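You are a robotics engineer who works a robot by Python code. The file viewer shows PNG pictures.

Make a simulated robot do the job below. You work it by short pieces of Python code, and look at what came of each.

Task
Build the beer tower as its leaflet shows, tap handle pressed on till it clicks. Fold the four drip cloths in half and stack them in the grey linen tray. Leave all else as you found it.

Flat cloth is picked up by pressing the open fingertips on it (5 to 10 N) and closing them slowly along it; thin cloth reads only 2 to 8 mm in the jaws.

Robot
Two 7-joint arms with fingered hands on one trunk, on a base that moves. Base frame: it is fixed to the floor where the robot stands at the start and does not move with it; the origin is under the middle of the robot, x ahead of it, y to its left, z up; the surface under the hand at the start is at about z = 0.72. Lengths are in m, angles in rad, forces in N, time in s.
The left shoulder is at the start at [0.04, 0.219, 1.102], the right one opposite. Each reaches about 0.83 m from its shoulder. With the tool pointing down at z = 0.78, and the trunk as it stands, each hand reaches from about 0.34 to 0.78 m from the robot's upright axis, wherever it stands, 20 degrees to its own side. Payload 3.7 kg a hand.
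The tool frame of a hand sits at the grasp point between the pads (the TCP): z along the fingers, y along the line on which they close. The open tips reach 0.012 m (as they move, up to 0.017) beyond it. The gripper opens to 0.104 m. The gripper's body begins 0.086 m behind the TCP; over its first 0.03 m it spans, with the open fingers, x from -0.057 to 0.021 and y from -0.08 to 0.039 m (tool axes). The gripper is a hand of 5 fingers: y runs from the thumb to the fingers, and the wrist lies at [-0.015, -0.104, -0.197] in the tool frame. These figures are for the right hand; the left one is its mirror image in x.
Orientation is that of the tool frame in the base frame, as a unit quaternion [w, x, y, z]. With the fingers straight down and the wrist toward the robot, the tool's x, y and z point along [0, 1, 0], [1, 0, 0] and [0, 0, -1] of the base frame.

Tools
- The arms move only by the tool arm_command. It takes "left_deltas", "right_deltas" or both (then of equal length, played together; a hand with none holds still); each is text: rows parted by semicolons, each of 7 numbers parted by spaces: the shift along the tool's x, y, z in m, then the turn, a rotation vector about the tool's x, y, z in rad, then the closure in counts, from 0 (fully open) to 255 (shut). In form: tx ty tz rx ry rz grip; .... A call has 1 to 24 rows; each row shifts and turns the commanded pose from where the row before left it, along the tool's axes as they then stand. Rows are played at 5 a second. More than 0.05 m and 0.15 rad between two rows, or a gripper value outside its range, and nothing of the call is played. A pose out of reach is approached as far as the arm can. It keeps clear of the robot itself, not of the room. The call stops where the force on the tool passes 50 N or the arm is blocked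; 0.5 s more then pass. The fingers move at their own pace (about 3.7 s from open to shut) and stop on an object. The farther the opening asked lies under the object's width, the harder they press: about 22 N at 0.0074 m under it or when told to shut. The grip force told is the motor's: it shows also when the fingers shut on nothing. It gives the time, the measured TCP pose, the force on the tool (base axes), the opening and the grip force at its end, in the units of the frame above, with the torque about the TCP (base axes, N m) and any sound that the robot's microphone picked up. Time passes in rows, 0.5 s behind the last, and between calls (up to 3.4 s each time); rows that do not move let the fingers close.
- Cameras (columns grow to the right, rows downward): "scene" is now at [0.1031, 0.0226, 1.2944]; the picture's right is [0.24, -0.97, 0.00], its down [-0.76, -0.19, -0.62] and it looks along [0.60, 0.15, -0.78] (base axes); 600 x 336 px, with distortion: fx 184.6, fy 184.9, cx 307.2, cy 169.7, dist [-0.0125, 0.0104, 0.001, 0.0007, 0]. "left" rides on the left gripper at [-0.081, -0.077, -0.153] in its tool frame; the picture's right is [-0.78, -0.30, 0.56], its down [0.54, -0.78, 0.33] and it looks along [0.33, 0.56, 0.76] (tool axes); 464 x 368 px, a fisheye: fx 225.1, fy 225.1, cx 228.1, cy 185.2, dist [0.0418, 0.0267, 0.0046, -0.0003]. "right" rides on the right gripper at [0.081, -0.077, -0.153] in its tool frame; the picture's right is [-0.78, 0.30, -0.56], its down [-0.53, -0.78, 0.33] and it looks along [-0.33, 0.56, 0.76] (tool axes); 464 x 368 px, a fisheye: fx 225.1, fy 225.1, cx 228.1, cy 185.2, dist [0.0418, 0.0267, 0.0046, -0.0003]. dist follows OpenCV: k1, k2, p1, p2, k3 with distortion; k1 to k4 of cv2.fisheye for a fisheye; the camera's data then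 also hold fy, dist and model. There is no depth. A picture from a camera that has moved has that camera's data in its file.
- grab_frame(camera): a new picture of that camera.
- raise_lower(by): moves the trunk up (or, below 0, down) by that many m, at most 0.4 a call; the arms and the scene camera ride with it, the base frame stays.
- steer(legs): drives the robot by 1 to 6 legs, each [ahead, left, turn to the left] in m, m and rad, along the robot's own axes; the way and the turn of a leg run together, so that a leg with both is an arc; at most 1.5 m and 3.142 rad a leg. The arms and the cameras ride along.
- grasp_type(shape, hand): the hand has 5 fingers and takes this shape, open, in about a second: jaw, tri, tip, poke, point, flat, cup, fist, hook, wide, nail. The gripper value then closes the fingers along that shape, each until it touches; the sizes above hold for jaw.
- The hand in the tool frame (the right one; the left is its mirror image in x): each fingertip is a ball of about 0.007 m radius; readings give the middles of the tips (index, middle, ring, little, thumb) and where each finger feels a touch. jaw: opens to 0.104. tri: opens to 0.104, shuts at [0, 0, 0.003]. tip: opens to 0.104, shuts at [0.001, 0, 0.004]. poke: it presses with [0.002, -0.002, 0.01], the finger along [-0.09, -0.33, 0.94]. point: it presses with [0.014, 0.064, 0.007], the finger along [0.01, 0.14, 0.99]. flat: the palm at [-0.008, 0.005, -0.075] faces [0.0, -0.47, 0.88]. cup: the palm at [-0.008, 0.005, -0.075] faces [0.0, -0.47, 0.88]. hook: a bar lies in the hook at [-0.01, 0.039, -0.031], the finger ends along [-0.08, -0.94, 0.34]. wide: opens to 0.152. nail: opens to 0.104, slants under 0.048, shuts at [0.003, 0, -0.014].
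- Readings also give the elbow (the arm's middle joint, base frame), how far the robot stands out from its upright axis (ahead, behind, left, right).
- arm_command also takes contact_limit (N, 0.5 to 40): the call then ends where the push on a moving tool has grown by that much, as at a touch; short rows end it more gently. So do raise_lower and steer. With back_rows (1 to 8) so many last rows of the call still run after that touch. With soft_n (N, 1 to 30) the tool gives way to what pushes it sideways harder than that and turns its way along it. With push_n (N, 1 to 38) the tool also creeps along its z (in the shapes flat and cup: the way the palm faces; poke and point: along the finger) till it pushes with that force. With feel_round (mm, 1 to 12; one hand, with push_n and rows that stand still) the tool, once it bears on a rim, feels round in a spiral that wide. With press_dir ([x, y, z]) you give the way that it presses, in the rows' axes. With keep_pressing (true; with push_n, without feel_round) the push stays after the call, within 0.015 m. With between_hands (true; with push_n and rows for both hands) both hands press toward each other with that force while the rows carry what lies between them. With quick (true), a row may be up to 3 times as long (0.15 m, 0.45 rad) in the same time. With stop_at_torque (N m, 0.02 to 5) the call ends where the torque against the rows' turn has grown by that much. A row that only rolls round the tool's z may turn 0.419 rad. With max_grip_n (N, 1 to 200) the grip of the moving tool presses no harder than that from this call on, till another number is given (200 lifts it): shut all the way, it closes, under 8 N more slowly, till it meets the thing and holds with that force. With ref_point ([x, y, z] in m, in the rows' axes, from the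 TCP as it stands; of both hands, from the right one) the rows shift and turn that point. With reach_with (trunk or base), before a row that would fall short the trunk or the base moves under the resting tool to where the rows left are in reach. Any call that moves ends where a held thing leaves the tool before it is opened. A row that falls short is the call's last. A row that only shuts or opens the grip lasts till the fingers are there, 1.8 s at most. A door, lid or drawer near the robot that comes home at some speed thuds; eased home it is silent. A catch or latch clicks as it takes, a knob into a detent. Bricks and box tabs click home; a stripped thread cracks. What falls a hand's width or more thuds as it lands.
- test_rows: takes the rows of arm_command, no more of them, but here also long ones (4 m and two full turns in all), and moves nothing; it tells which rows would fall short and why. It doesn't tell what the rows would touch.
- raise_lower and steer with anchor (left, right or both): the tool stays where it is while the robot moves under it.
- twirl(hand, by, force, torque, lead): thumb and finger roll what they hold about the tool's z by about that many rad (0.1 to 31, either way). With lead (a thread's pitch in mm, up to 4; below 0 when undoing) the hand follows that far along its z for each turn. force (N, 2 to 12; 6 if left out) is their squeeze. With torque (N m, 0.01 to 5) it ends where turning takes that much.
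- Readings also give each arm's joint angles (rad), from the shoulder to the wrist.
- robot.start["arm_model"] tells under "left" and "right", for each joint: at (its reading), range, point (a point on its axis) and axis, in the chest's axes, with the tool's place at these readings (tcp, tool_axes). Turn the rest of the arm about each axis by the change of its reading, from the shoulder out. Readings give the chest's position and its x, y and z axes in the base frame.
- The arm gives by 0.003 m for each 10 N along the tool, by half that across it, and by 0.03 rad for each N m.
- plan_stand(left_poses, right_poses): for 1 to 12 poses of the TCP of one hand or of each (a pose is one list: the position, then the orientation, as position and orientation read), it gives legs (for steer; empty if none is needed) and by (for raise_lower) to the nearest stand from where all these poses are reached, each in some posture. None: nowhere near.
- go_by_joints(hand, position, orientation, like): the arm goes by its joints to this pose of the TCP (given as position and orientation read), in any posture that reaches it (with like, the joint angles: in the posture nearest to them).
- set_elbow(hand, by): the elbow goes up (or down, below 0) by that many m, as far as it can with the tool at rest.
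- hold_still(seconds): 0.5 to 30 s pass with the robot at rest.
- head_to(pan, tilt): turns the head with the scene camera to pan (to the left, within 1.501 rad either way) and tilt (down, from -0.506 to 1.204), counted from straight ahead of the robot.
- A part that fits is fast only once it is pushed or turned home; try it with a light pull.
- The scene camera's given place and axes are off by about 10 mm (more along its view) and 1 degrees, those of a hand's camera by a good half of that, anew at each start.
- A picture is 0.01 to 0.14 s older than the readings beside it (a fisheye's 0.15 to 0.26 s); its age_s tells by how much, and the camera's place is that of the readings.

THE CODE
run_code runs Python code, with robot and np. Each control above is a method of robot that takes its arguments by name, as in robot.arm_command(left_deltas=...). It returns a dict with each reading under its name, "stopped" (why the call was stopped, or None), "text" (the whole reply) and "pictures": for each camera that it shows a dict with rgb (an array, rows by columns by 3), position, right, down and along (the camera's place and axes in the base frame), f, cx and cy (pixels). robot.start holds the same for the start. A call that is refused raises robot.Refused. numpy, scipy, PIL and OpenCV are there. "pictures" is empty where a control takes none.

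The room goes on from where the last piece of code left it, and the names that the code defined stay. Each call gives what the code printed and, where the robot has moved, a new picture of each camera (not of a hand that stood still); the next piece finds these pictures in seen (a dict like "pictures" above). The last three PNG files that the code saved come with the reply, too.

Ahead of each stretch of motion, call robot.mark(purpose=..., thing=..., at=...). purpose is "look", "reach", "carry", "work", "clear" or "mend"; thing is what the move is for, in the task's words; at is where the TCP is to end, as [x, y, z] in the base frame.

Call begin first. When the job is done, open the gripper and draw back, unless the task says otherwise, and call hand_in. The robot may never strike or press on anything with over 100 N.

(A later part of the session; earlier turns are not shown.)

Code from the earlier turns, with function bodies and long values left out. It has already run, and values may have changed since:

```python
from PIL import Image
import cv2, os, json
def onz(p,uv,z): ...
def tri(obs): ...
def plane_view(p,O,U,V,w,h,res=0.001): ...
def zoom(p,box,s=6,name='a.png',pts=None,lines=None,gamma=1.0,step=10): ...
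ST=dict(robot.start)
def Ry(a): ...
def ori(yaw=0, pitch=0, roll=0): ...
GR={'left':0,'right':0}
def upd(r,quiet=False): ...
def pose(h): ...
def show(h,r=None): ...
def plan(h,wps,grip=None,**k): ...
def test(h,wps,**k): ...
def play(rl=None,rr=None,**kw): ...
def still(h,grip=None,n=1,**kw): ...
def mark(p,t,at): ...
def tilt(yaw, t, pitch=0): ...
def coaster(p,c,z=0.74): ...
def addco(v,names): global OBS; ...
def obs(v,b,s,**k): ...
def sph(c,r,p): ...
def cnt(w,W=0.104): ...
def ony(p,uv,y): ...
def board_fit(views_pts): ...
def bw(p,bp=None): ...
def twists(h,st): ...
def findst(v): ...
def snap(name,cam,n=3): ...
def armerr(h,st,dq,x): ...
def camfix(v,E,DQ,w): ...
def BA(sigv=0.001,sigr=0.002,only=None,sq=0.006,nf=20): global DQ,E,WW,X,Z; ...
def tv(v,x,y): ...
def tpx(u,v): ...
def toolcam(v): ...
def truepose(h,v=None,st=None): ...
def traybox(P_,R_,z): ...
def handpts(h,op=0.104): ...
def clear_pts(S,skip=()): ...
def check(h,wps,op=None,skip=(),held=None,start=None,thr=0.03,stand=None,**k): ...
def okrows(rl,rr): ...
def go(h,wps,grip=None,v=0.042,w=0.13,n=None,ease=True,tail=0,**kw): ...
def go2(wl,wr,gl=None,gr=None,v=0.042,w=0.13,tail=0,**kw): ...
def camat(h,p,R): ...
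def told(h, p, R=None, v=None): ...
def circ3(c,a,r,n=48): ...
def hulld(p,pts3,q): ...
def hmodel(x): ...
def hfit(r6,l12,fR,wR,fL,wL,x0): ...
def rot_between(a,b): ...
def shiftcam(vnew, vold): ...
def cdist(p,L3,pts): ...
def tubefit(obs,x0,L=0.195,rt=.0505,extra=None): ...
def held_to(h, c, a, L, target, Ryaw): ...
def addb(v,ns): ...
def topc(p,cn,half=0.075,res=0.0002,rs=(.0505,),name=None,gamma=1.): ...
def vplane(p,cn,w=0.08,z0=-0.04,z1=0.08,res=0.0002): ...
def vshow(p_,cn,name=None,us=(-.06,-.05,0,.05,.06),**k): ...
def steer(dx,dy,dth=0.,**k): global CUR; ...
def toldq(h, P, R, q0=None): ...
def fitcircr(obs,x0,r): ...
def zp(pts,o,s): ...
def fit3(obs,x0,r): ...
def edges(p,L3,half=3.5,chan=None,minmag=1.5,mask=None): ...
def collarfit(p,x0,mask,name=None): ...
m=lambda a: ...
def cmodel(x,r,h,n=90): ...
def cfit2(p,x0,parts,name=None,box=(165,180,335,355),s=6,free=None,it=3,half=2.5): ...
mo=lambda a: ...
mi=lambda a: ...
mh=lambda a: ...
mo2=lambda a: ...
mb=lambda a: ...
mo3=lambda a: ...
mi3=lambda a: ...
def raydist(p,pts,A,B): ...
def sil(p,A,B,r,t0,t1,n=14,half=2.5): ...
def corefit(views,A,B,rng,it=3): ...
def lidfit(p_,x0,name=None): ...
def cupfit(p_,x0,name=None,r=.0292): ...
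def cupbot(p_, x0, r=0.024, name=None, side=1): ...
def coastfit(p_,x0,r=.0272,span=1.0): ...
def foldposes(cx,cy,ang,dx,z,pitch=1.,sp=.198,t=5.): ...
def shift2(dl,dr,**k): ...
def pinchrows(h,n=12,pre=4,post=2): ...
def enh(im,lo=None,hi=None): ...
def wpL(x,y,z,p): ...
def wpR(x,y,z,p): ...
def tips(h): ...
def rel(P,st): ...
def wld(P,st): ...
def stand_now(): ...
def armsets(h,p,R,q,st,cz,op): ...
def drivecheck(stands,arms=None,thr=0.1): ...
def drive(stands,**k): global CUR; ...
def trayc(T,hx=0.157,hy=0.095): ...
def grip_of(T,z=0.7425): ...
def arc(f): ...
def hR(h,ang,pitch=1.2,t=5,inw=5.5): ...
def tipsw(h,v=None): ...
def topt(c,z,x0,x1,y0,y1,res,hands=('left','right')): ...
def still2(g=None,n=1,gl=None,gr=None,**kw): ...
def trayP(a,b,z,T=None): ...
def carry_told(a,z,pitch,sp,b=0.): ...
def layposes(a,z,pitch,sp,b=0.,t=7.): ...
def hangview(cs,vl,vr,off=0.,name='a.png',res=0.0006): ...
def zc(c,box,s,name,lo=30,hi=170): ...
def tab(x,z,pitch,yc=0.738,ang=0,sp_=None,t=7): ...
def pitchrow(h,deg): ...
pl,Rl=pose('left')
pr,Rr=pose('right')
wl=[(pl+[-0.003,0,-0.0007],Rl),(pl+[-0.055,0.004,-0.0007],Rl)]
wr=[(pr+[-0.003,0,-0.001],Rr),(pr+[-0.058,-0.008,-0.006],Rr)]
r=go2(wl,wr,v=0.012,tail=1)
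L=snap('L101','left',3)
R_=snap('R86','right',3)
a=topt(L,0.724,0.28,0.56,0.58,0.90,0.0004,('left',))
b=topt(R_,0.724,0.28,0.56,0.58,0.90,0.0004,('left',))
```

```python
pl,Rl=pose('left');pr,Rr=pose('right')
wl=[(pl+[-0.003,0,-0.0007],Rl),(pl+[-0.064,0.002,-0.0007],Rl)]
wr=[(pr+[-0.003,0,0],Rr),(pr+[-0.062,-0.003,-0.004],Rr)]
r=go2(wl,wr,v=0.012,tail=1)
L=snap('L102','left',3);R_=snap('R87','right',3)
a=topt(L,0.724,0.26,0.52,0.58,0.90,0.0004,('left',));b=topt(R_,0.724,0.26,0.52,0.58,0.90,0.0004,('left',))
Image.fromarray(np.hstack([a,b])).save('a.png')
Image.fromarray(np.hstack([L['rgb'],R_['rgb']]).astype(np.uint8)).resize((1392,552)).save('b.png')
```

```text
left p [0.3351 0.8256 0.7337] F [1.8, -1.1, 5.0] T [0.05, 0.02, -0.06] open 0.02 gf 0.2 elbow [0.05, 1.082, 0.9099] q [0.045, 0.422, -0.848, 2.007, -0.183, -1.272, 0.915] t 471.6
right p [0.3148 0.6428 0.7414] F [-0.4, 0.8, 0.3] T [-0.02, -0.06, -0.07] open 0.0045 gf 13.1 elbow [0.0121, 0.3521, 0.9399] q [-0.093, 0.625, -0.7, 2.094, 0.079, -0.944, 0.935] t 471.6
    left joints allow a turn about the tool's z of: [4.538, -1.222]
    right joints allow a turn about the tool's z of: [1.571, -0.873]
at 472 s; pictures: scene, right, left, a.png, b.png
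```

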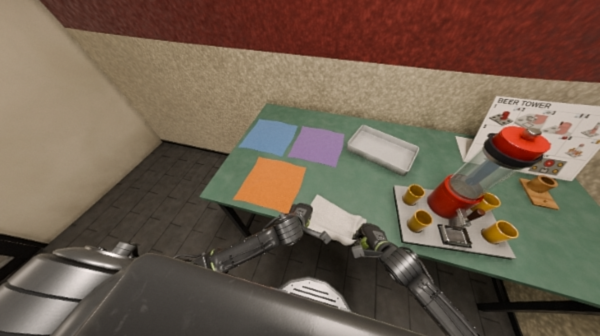

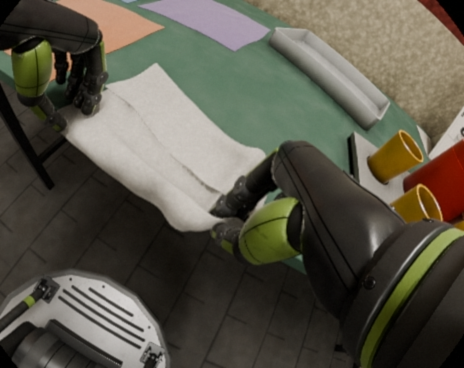

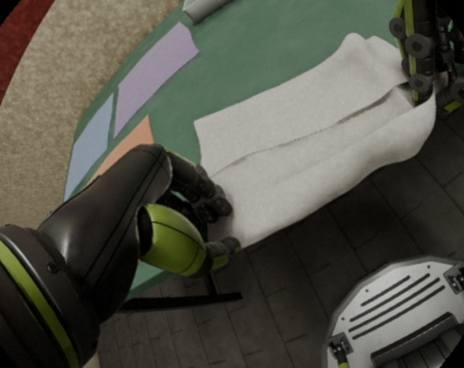

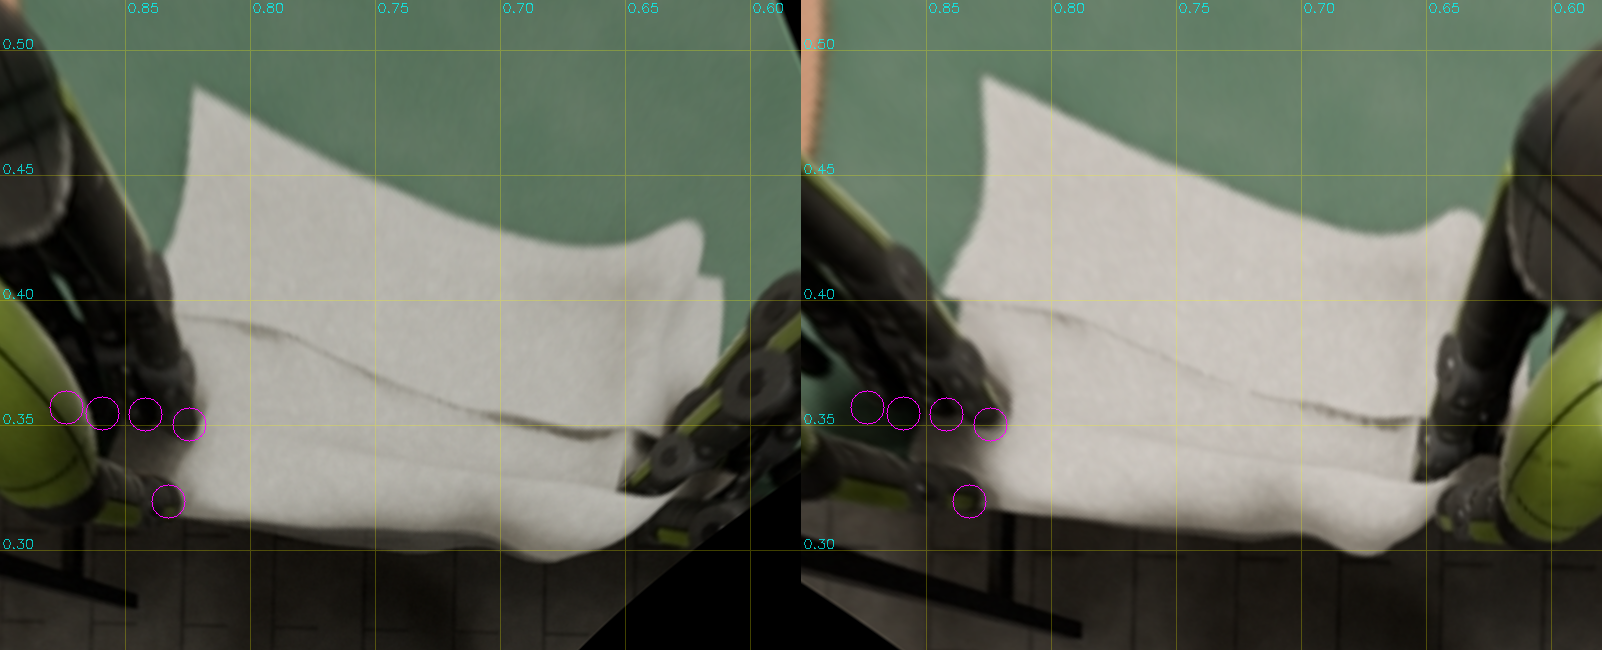

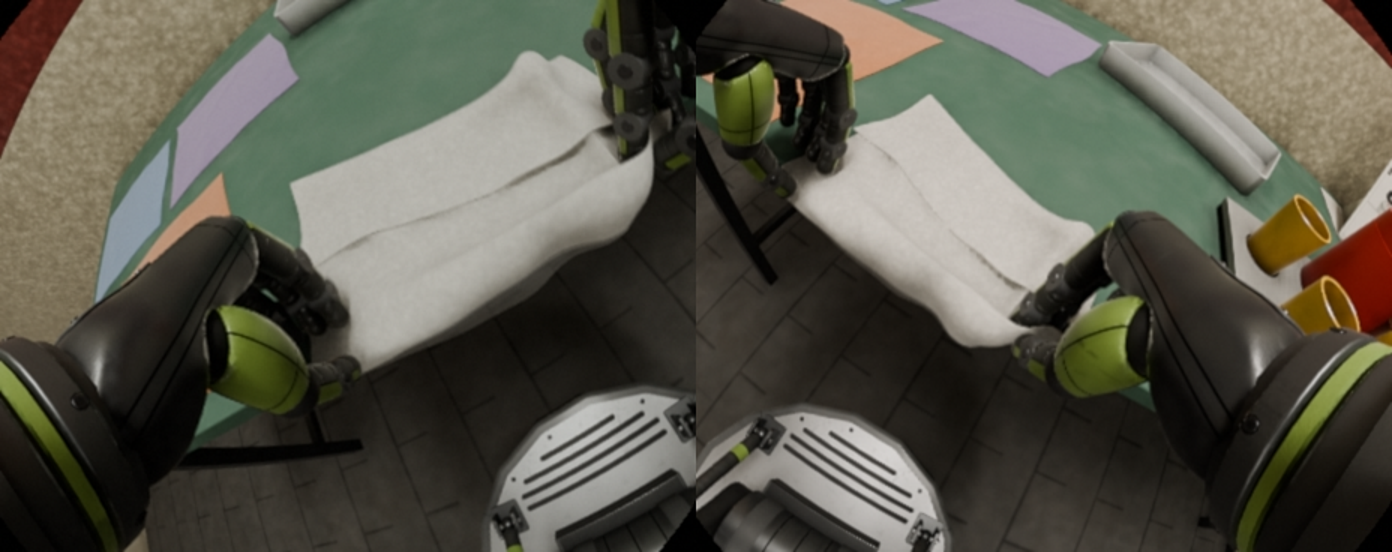

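```python
pl,Rl=pose('left')
P1,R1=toldq('left',np.array([0.275,0.828,0.722]),ori(0,55))
wl=[(pl+[-0.002,0,0.016],Rl),(np.array([0.30,0.826,0.755]),ori(0,25)),(P1,R1)]
check('left',wl,op=0.06)
mark('reach','white drip cloth',[0.32,0.828,0.715])
r=go('left',wl,grip=cnt(0.065),v=0.025,w=0.12,tail=1)
L=snap('L103','left',5);R_=snap('R88','right',5);S=snap('S56','scene',4)
zoom(L,(180,60,464,300),4,'a.png',gamma=0.7)
zoom(R_,(0,60,260,290),4,'b.png',gamma=0.7)
```

```text
left n 13 ik err 0.0 q [-0.2   0.4  -1.17  1.51 -1.82 -1.28  2.13] elbow [-0.03   1.072  0.911] {'hand-table': (-0.002, 0)}
left p [0.2722 0.8218 0.722 ] F [-0.1, 1.9, 1.2] T [0.0, 0.19, -0.28] open 0.0633 gf 0.0 elbow [-0.04, 1.0692, 0.9111] q [-0.241, 0.387, -1.119, 1.513, -1.855, -1.241, 2.129] t 475.8
    left joints allow a turn about the tool's z of: [1.222, -1.396]
at 476 s; pictures: scene, left, a.png, b.png
```

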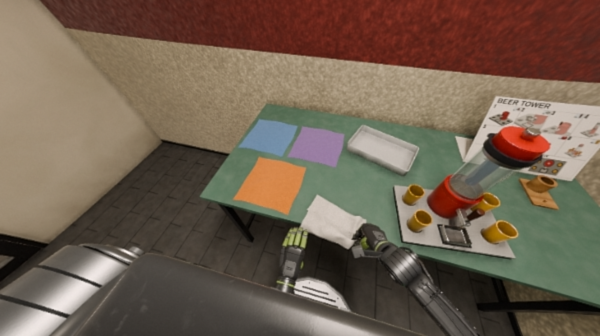

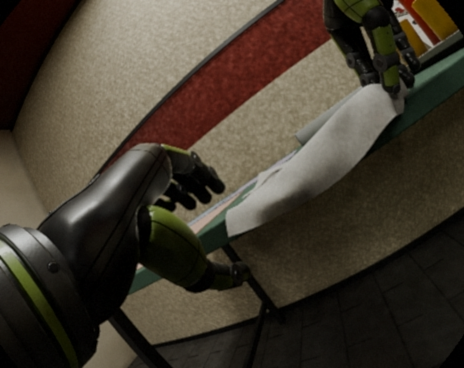

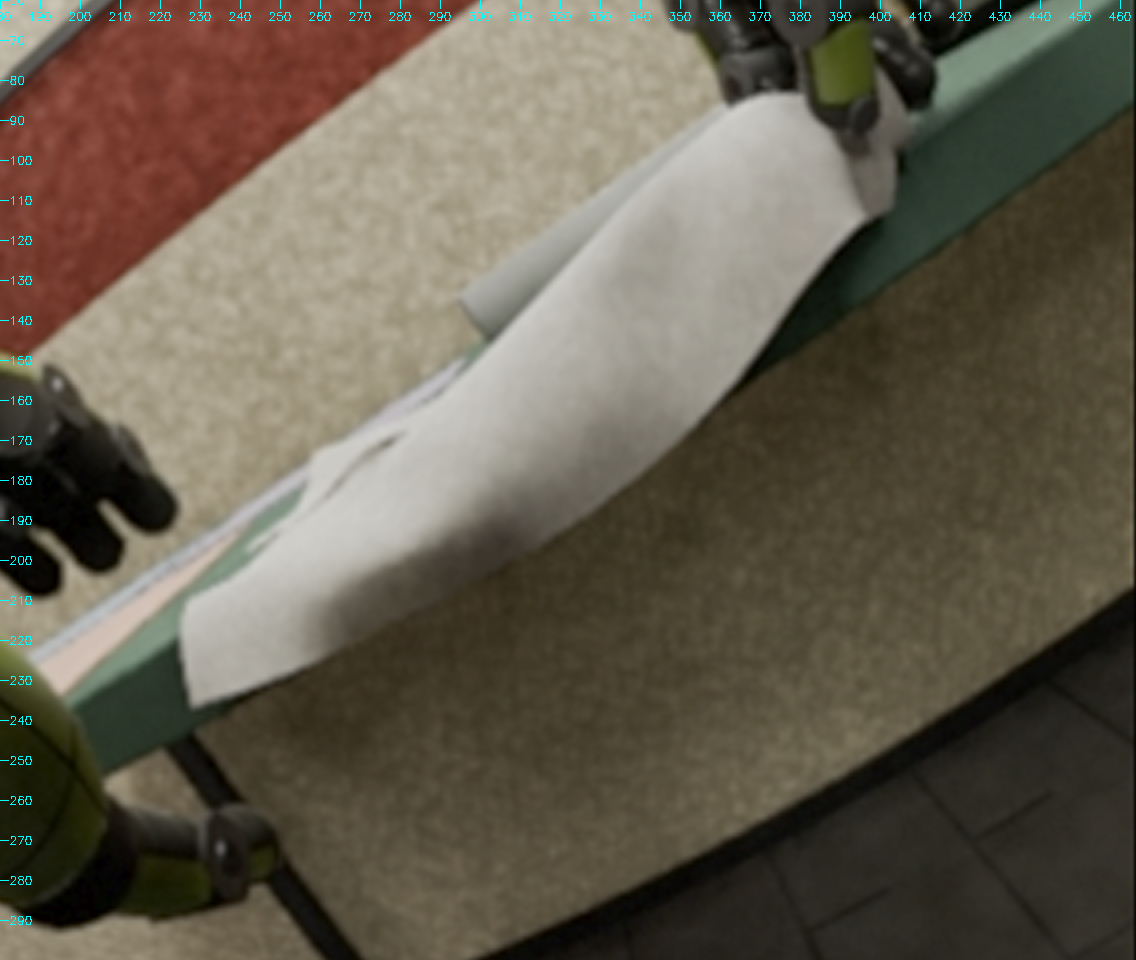

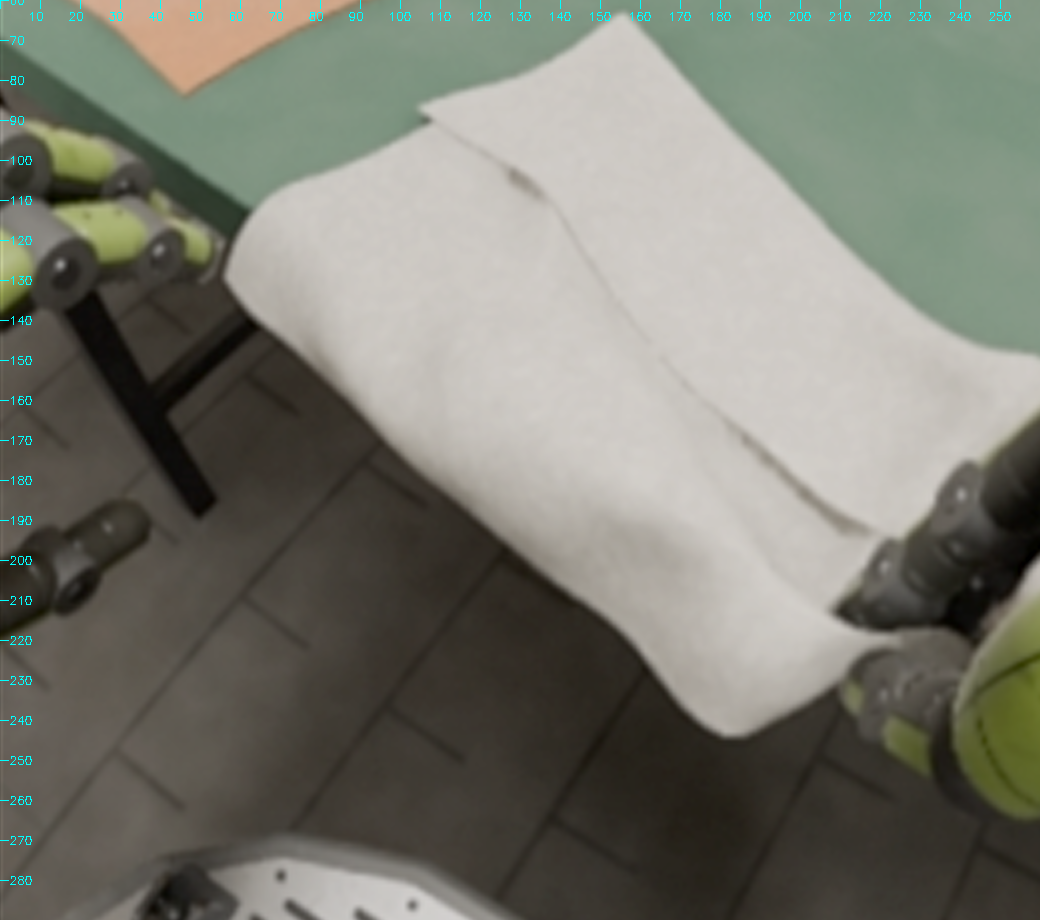

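```python
print(tri([(L,(228,237)),(R_,(56,128))]))
print(tri([(L,(226,211)),(R_,(72,106))]))
# hem points: epipolar match along the hem
hemR=np.array([(56,128),(63,139),(75,150),(90,166),(110,184),(130,202),(150,214),(165,232),(182,245)],float)
hr=np.array([hemR[i]+(hemR[i+1]-hemR[i])*t for i in range(len(hemR)-1) for t in np.linspace(0,1,20)])
for a in[(240,232.5),(252,228.5),(275,217.5),(310,199),(345,176)]:
    res=[tri([(L,a),(R_,b)]) for b in hr];k=np.argmin([x[1][0] for x in res]);print(a,hr[k].round(1),res[k])
print(onz(R_,[(20,88),(55,109)],0.7203))
print(tipsw('left','L103').round(4));print(tipsw('right','R88').round(4))
```

```text
(array([0.3298, 0.8603, 0.6984]), [0.0002, 0.0002])
(array([0.3533, 0.8524, 0.7214]), [0.002, 0.002])
(240, 232.5) [ 62.3 137.8] (array([0.3244, 0.8429, 0.6973]), [0.0002, 0.0002])
(252, 228.5) [ 70.6 145.9] (array([0.323 , 0.8281, 0.6946]), [0.0, 0.0])
(275, 217.5) [ 85.3 160.9] (array([0.3184, 0.7999, 0.6933]), [0.0002, 0.0002])
(310, 199) [108.9 183.1] (array([0.3126, 0.7606, 0.6921]), [0.0003, 0.0003])
(345, 176) [135.3 205.2] (array([0.3072, 0.7223, 0.6935]), [0.0001, 0.0001])
[[0.3369 0.9338 0.7203]
 [0.3386 0.8638 0.7203]]
[[0.3002 0.8227 0.7498]
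 [0.2993 0.8397 0.7489]
 [0.2984 0.8561 0.7507]
 [0.2889 0.8724 0.7599]
 [0.2528 0.8291 0.6843]]
[[0.3188 0.649  0.7396]
 [0.329  0.6328 0.7361]
 [0.3211 0.6141 0.7332]
 [0.3246 0.5977 0.7421]
 [0.3072 0.6415 0.7397]]
at 476 s; pictures: none, as the robot has not moved
```

```python
RE=ori(0,70)
def thumb_to(h,t,R,ty=-0.033): return toldq(h,np.array(t)-R@[0,ty,0.0032],R)
g=cnt(0.05)
wl=[thumb_to('left',t,RE) for t in[(0.295,0.792,0.676),(0.327,0.79,0.679),(0.3275,0.792,0.706)]]
test('left',wl,v=0.015)
r=go('left',wl,grip=g,v=0.015,w=0.1,tail=1)
L=snap('L104','left',4);R_=snap('R89','right',4)
zoom(L,(150,100,400,320),4.5,'a.png',gamma=0.7)
zoom(R_,(0,60,260,290),4,'b.png',gamma=0.7);print(tipsw('left','L104').round(4))
```

```text
9 every row is in reach
left fingertips at the last pose, as now bent (base frame): [[0.351, 0.779, 0.776], [0.351, 0.796, 0.775], [0.349, 0.813, 0.777], [0.338, 0.828, 0.783], [0.323, 0.785, 0.701]]
left p [0.3343 0.7858 0.74  ] F [-0.1, 2.4, 1.3] T [0.08, 0.2, -0.34] open 0.05 gf 0.0 elbow [0.0158, 1.014, 0.891] q [-0.049, 0.211, -1.155, 1.185, -2.025, -1.393, 2.286] t 478.1
    left joints allow a turn about the tool's z of: [1.396, -1.047]
[[0.3507 0.7862 0.7673]
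 [0.3515 0.8033 0.7669]
 [0.3486 0.8209 0.7685]
 [0.3372 0.8344 0.7751]
 [0.3282 0.7929 0.7066]]
at 478 s; pictures: scene, left, a.png, b.png
```

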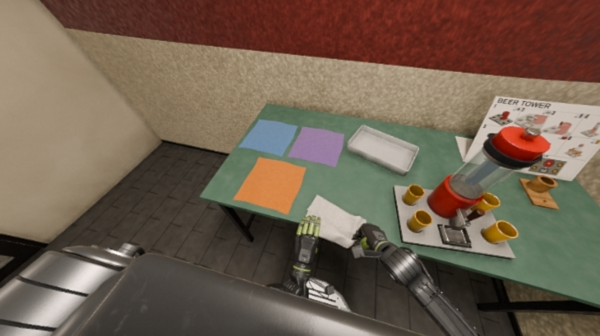

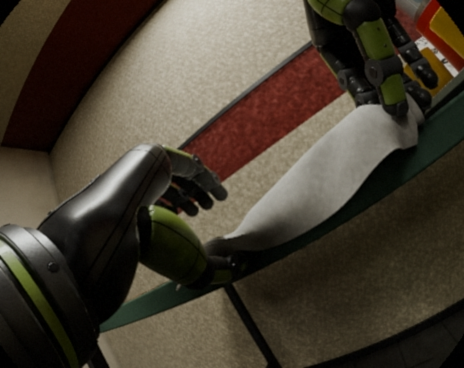

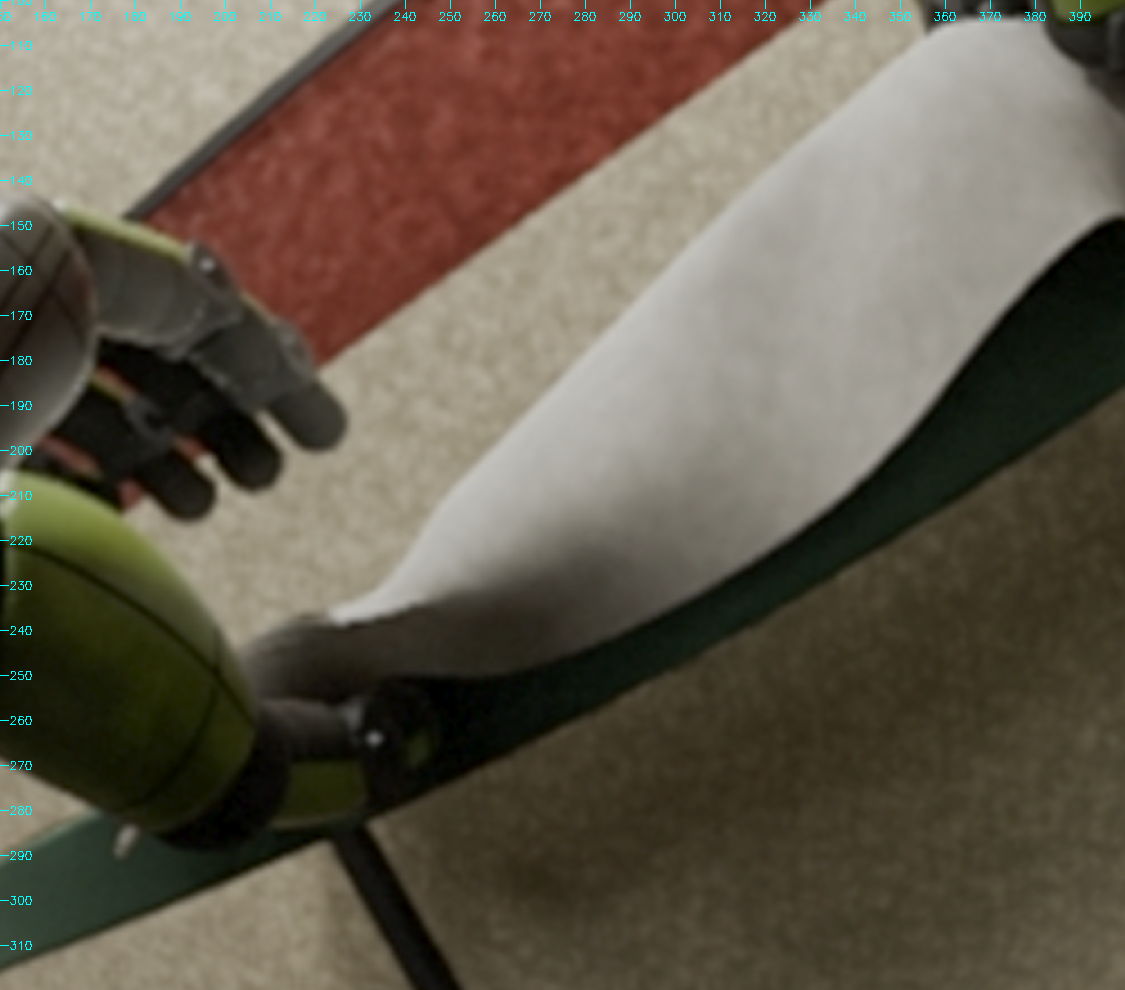

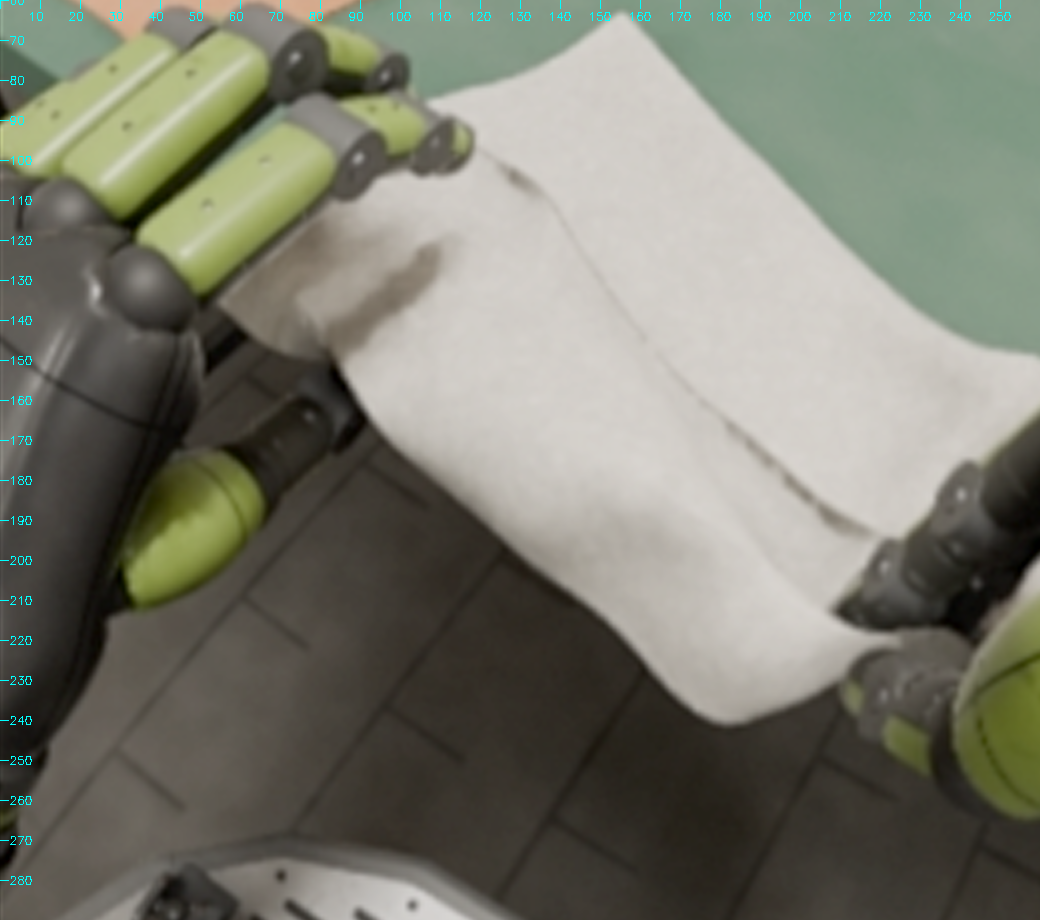

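```python
wl=[thumb_to('left',t,RE) for t in[(0.3295,0.80,0.692),(0.3305,0.836,0.690),(0.329,0.838,0.702),(0.325,0.838,0.711)]]
r=go('left',wl,grip=g,v=0.012,w=0.1,tail=1)
L=snap('L105','left',4);R_=snap('R90','right',4)
zoom(L,(150,100,400,320),4.5,'a.png',gamma=0.6)
zoom(R_,(0,60,200,230),5,'b.png',gamma=0.7);print(tipsw('left','L105').round(4))
```

```text
left p [0.3316 0.8308 0.7444] F [-0.2, 2.4, 0.9] T [0.07, 0.15, -0.36] open 0.0503 gf 0.0 elbow [0.01, 1.0532, 0.8999] q [-0.072, 0.335, -1.141, 1.286, -2.002, -1.389, 2.321] t 480.2
    left joints allow a turn about the tool's z of: [1.571, -1.047]
[[0.3479 0.8316 0.7723]
 [0.3487 0.8487 0.7718]
 [0.3459 0.8663 0.7732]
 [0.3345 0.8798 0.7796]
 [0.3257 0.8376 0.7114]]
at 480 s; pictures: scene, left, a.png, b.png
```

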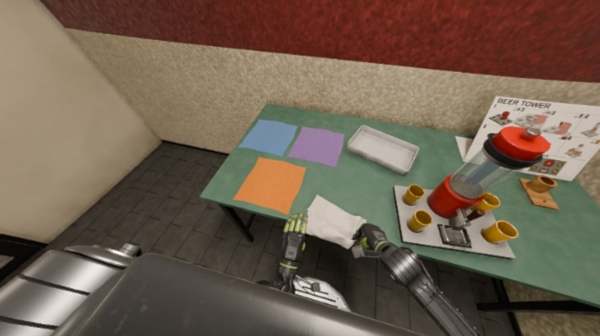

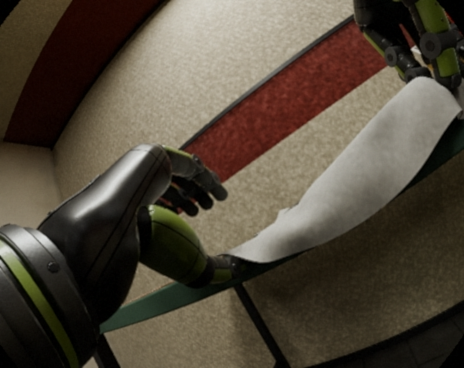

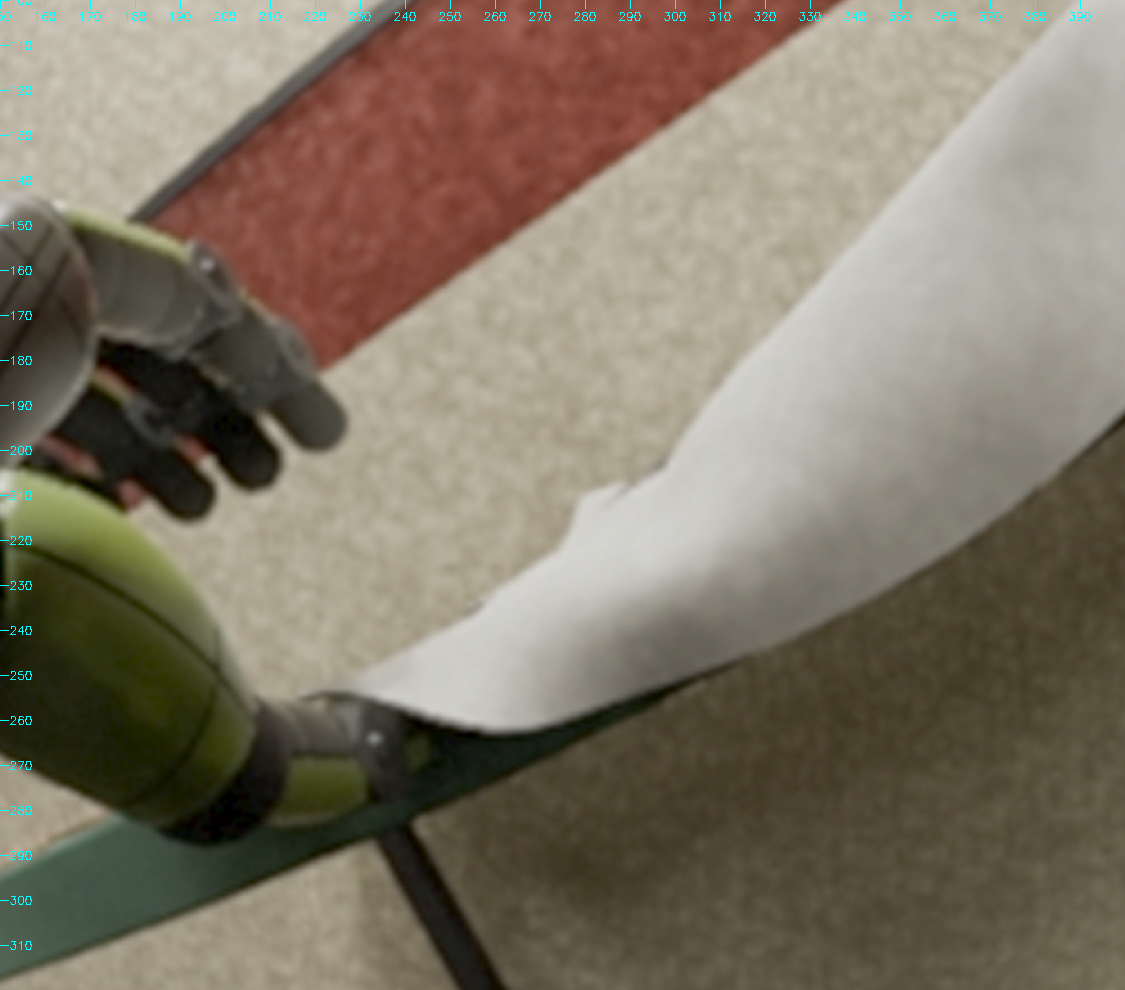

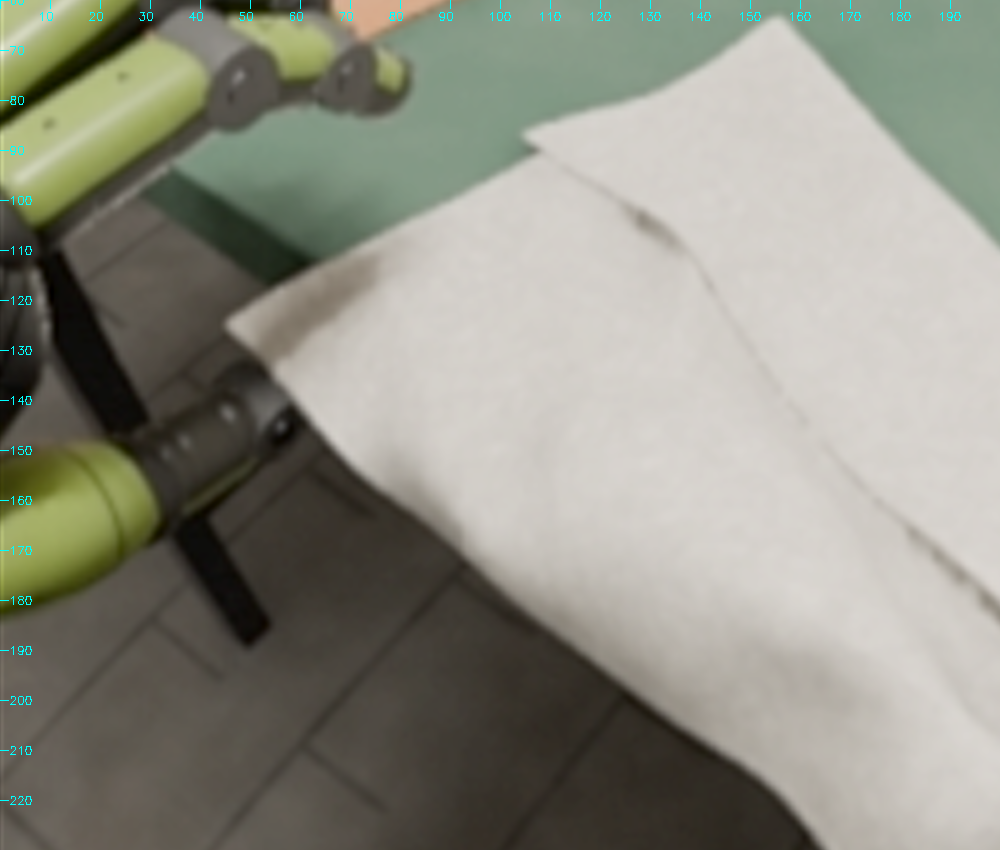

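```python
tgt=thumb_to('left',(0.3265,0.838,0.7165),RE,-0.007)
gs=list(np.linspace(g,255,10)[1:])
rows=plan('left',[tgt],grip=gs,n=9,ease=False)+['0 0 0 0 0 0 255']*3
r=play(rl=rows,max_grip_n=15);show('left',r)
L=snap('L106','left',4);R_=snap('R91','right',4)
zoom(L,(150,100,400,320),4.5,'a.png',gamma=0.6)
zoom(R_,(0,60,200,230),5,'b.png',gamma=0.7);print(tipsw('left','L106').round(4))
```

```text
left p [0.323  0.8314 0.7255] F [-0.7, 2.9, 3.5] T [0.07, 0.12, -0.34] open 0.0 gf 14.9 elbow [0.01, 1.0421, 0.897] q [-0.068, 0.3, -1.155, 1.18, -2.019, -1.436, 2.381] t 483.0
    left_mean force: [-0.15, 2.44, 2.11]
    right_mean force: [-0.64, -0.09, 0.36]
    left joints allow a turn about the tool's z of: [1.571, -0.873]
[[0.3304 0.8315 0.7276]
 [0.3326 0.8485 0.7253]
 [0.3247 0.8664 0.7226]
 [0.3139 0.8807 0.7305]
 [0.3256 0.8391 0.714 ]]
at 484 s; pictures: scene, left, a.png, b.png
```

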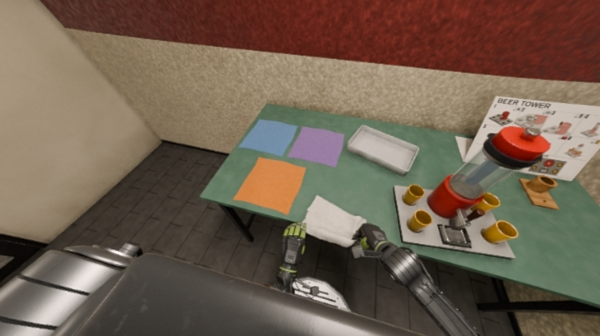

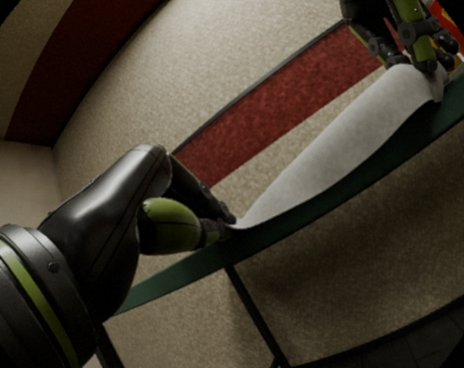

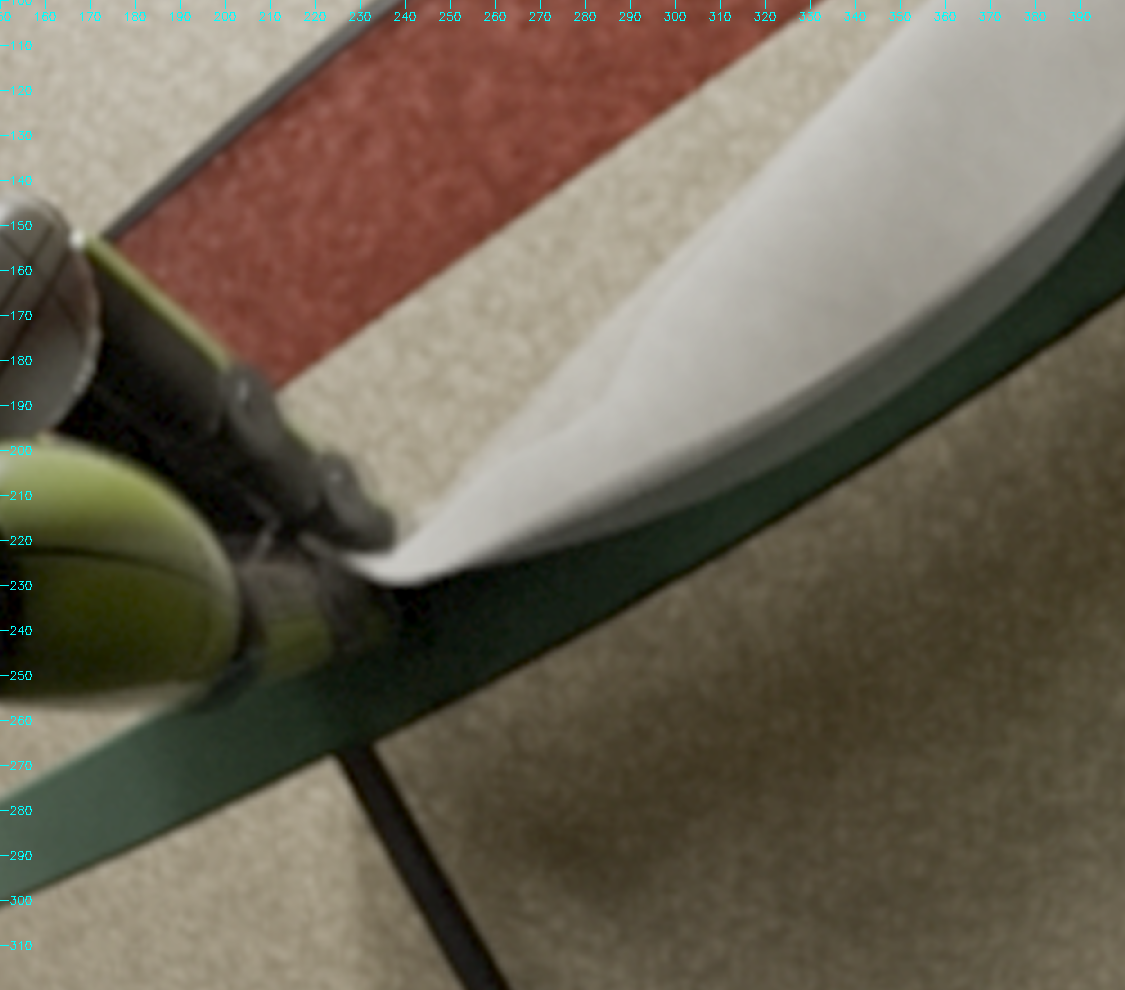

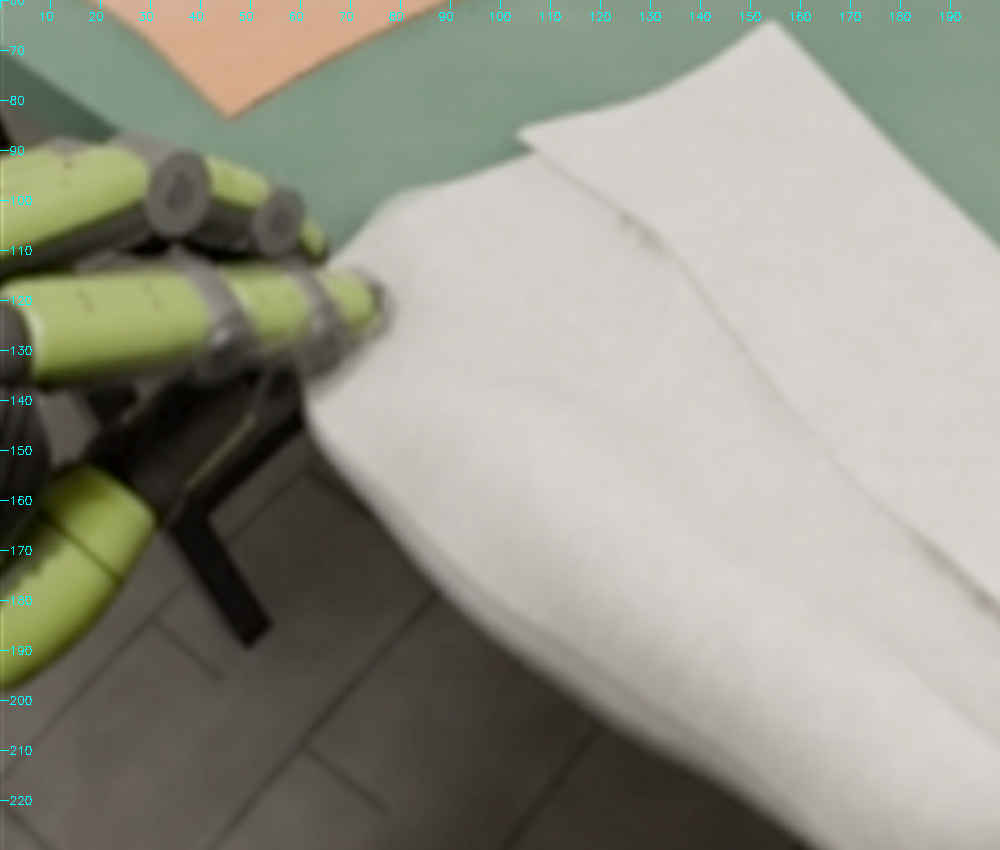

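```python
def two(x,z,pitch,yc,sp_,t=5,inw=2,pl_=None):
    o={}
    for h,s in(('left',1),('right',-1)):
        pt=pitch if (pl_ is None or h=='right') else pl_
        o[h]=toldq(h,np.array([x,yc+s*sp_/2,z]),Ry(-pt)@hR(h,0,0,t,inw))
    return o
K=[two(0.335,0.765,8,0.741,0.197,t=8,pl_=55),two(0.40,0.85,22,0.741,0.198,pl_=35),two(0.48,0.94,30,0.741,0.199),two(0.55,1.0,32,0.741,0.20)]
wl=[k['left'] for k in K];wr=[k['right'] for k in K]
check('left',wl);check('right',wr,thr=0.08)
print([np.linalg.norm(camat('left',*k['left'])['position']-camat('right',*k['right'])['position']).round(3) for k in K])
mark('carry','white drip cloth',[0.55,0.741,1.0])
r=go2(wl,wr,v=0.022,w=0.08,tail=2,max_grip_n=15)
L=snap('L107','left',4);R_=snap('R92','right',4);S=snap('S57','scene',4)
Image.fromarray(np.hstack([L['rgb'],R_['rgb']]).astype(np.uint8)).resize((1392,552)).save('b.png')
```

```text
left n 20 ik err 0.0 q [ 0.64  0.46 -0.76  2.02 -0.04 -1.23  0.89] elbow [0.208 1.092 0.982] {'hand-table': (-0.014, 0)}
right n 19 ik err 0.0 q [ 0.53  0.35 -0.59  2.01 -0.05 -1.22  0.71] elbow [0.189 0.426 0.954] {'hand-table': (0.005, 0)}
[np.float64(0.169), np.float64(0.081), np.float64(0.069), np.float64(0.07)]
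left p [0.5498 0.8346 0.9997] F [0.2, 0.9, 0.8] T [-0.07, 0.11, -0.16] open 0.0 gf 14.8 elbow [0.2071, 1.0881, 0.976] q [0.627, 0.44, -0.742, 2.025, -0.037, -1.237, 0.864] t 489.7
right p [0.5521 0.6445 0.9993] F [-0.8, 0.5, -0.5] T [-0.04, -0.12, -0.12] open 0.0035 gf 14.9 elbow [0.1901, 0.425, 0.9549] q [0.538, 0.361, -0.6, 2.021, -0.045, -1.222, 0.716] t 489.7
    left_mean force: [0.23, 0.77, 0.68]
    right_mean force: [-0.69, 0.6, -0.32]
    left joints allow a turn about the tool's z of: [4.363, -1.571]
    right joints allow a turn about the tool's z of: [1.222, -4.189]
at 491 s; pictures: scene, right, left, b.png
```

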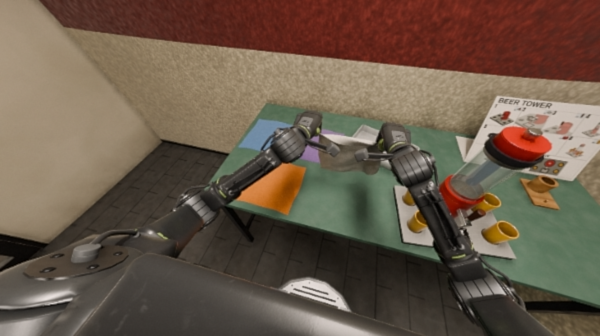

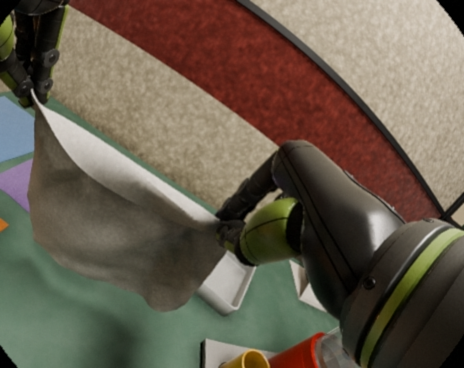

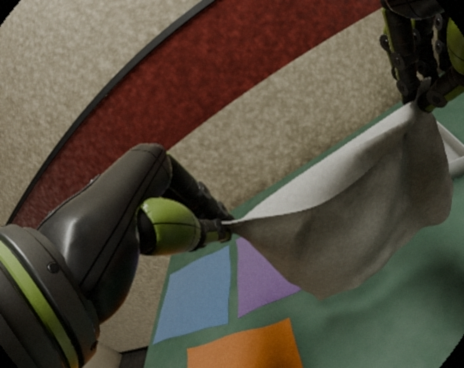

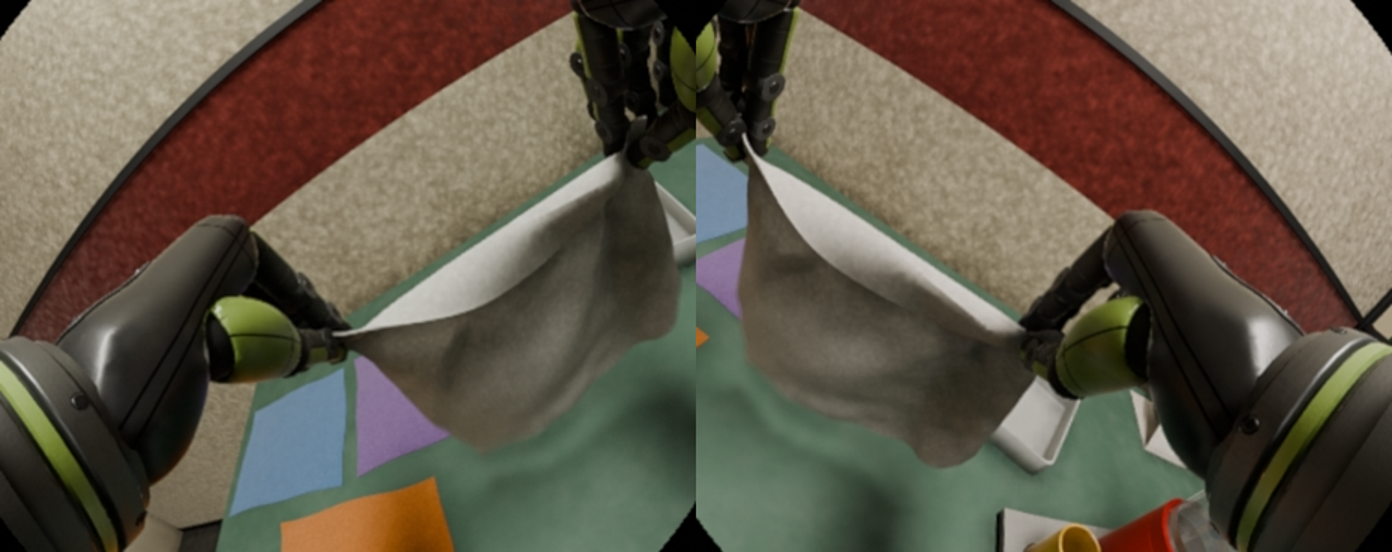

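```python
def hangview(cs,vl,vr,off=0.,name='a.png',res=0.0007,H=0.32):
    a=truepose('left',vl)[0];b=truepose('right',vr)[0];u=b-a;u[2]=0;u/=np.linalg.norm(u);n=np.cross([0,0,1],u);m=(a+b)/2+n*off
    o=m-u*0.17+[0,0,0.04];ims=[]
    for c in cs:
        im=plane_view(c,o,u,[0,0,-1],0.34,H,res).copy();im=(255*(im/255.)**0.7).astype(np.uint8)
        for k in np.arange(0,H-0.04,0.02): v=int((0.04+k)/res);cv2.line(im,(0,v),(12,v),(0,255,255),1);cv2.putText(im,'%.2f'%k,(14,v+4),0,0.35,(0,255,255),1)
        for k in np.arange(-0.16,0.17,0.02): v=int((0.17+k)/res);cv2.line(im,(v,0),(v,8 if abs(k)>1e-3 else 20),(0,255,255),1)
        ims.append(im)
    out=np.hstack(ims)
    if name: Image.fromarray(out).save(name)
    return out
Image.fromarray(np.vstack([hangview([L,R_,S],'L107','R92',o_,None) for o_ in(0.0,0.02)])).save('a.png')
for a,b in [((322,299),(33,237)),((445,225),(163,311))]: print(tri([(L,a),(R_,b)]))
```

```text
(array([0.5703, 0.8188, 0.8035]), [0.003, 0.003])
(array([0.5936, 0.5988, 0.7599]), [0.0064, 0.0064])
at 491 s; pictures: a.png
```

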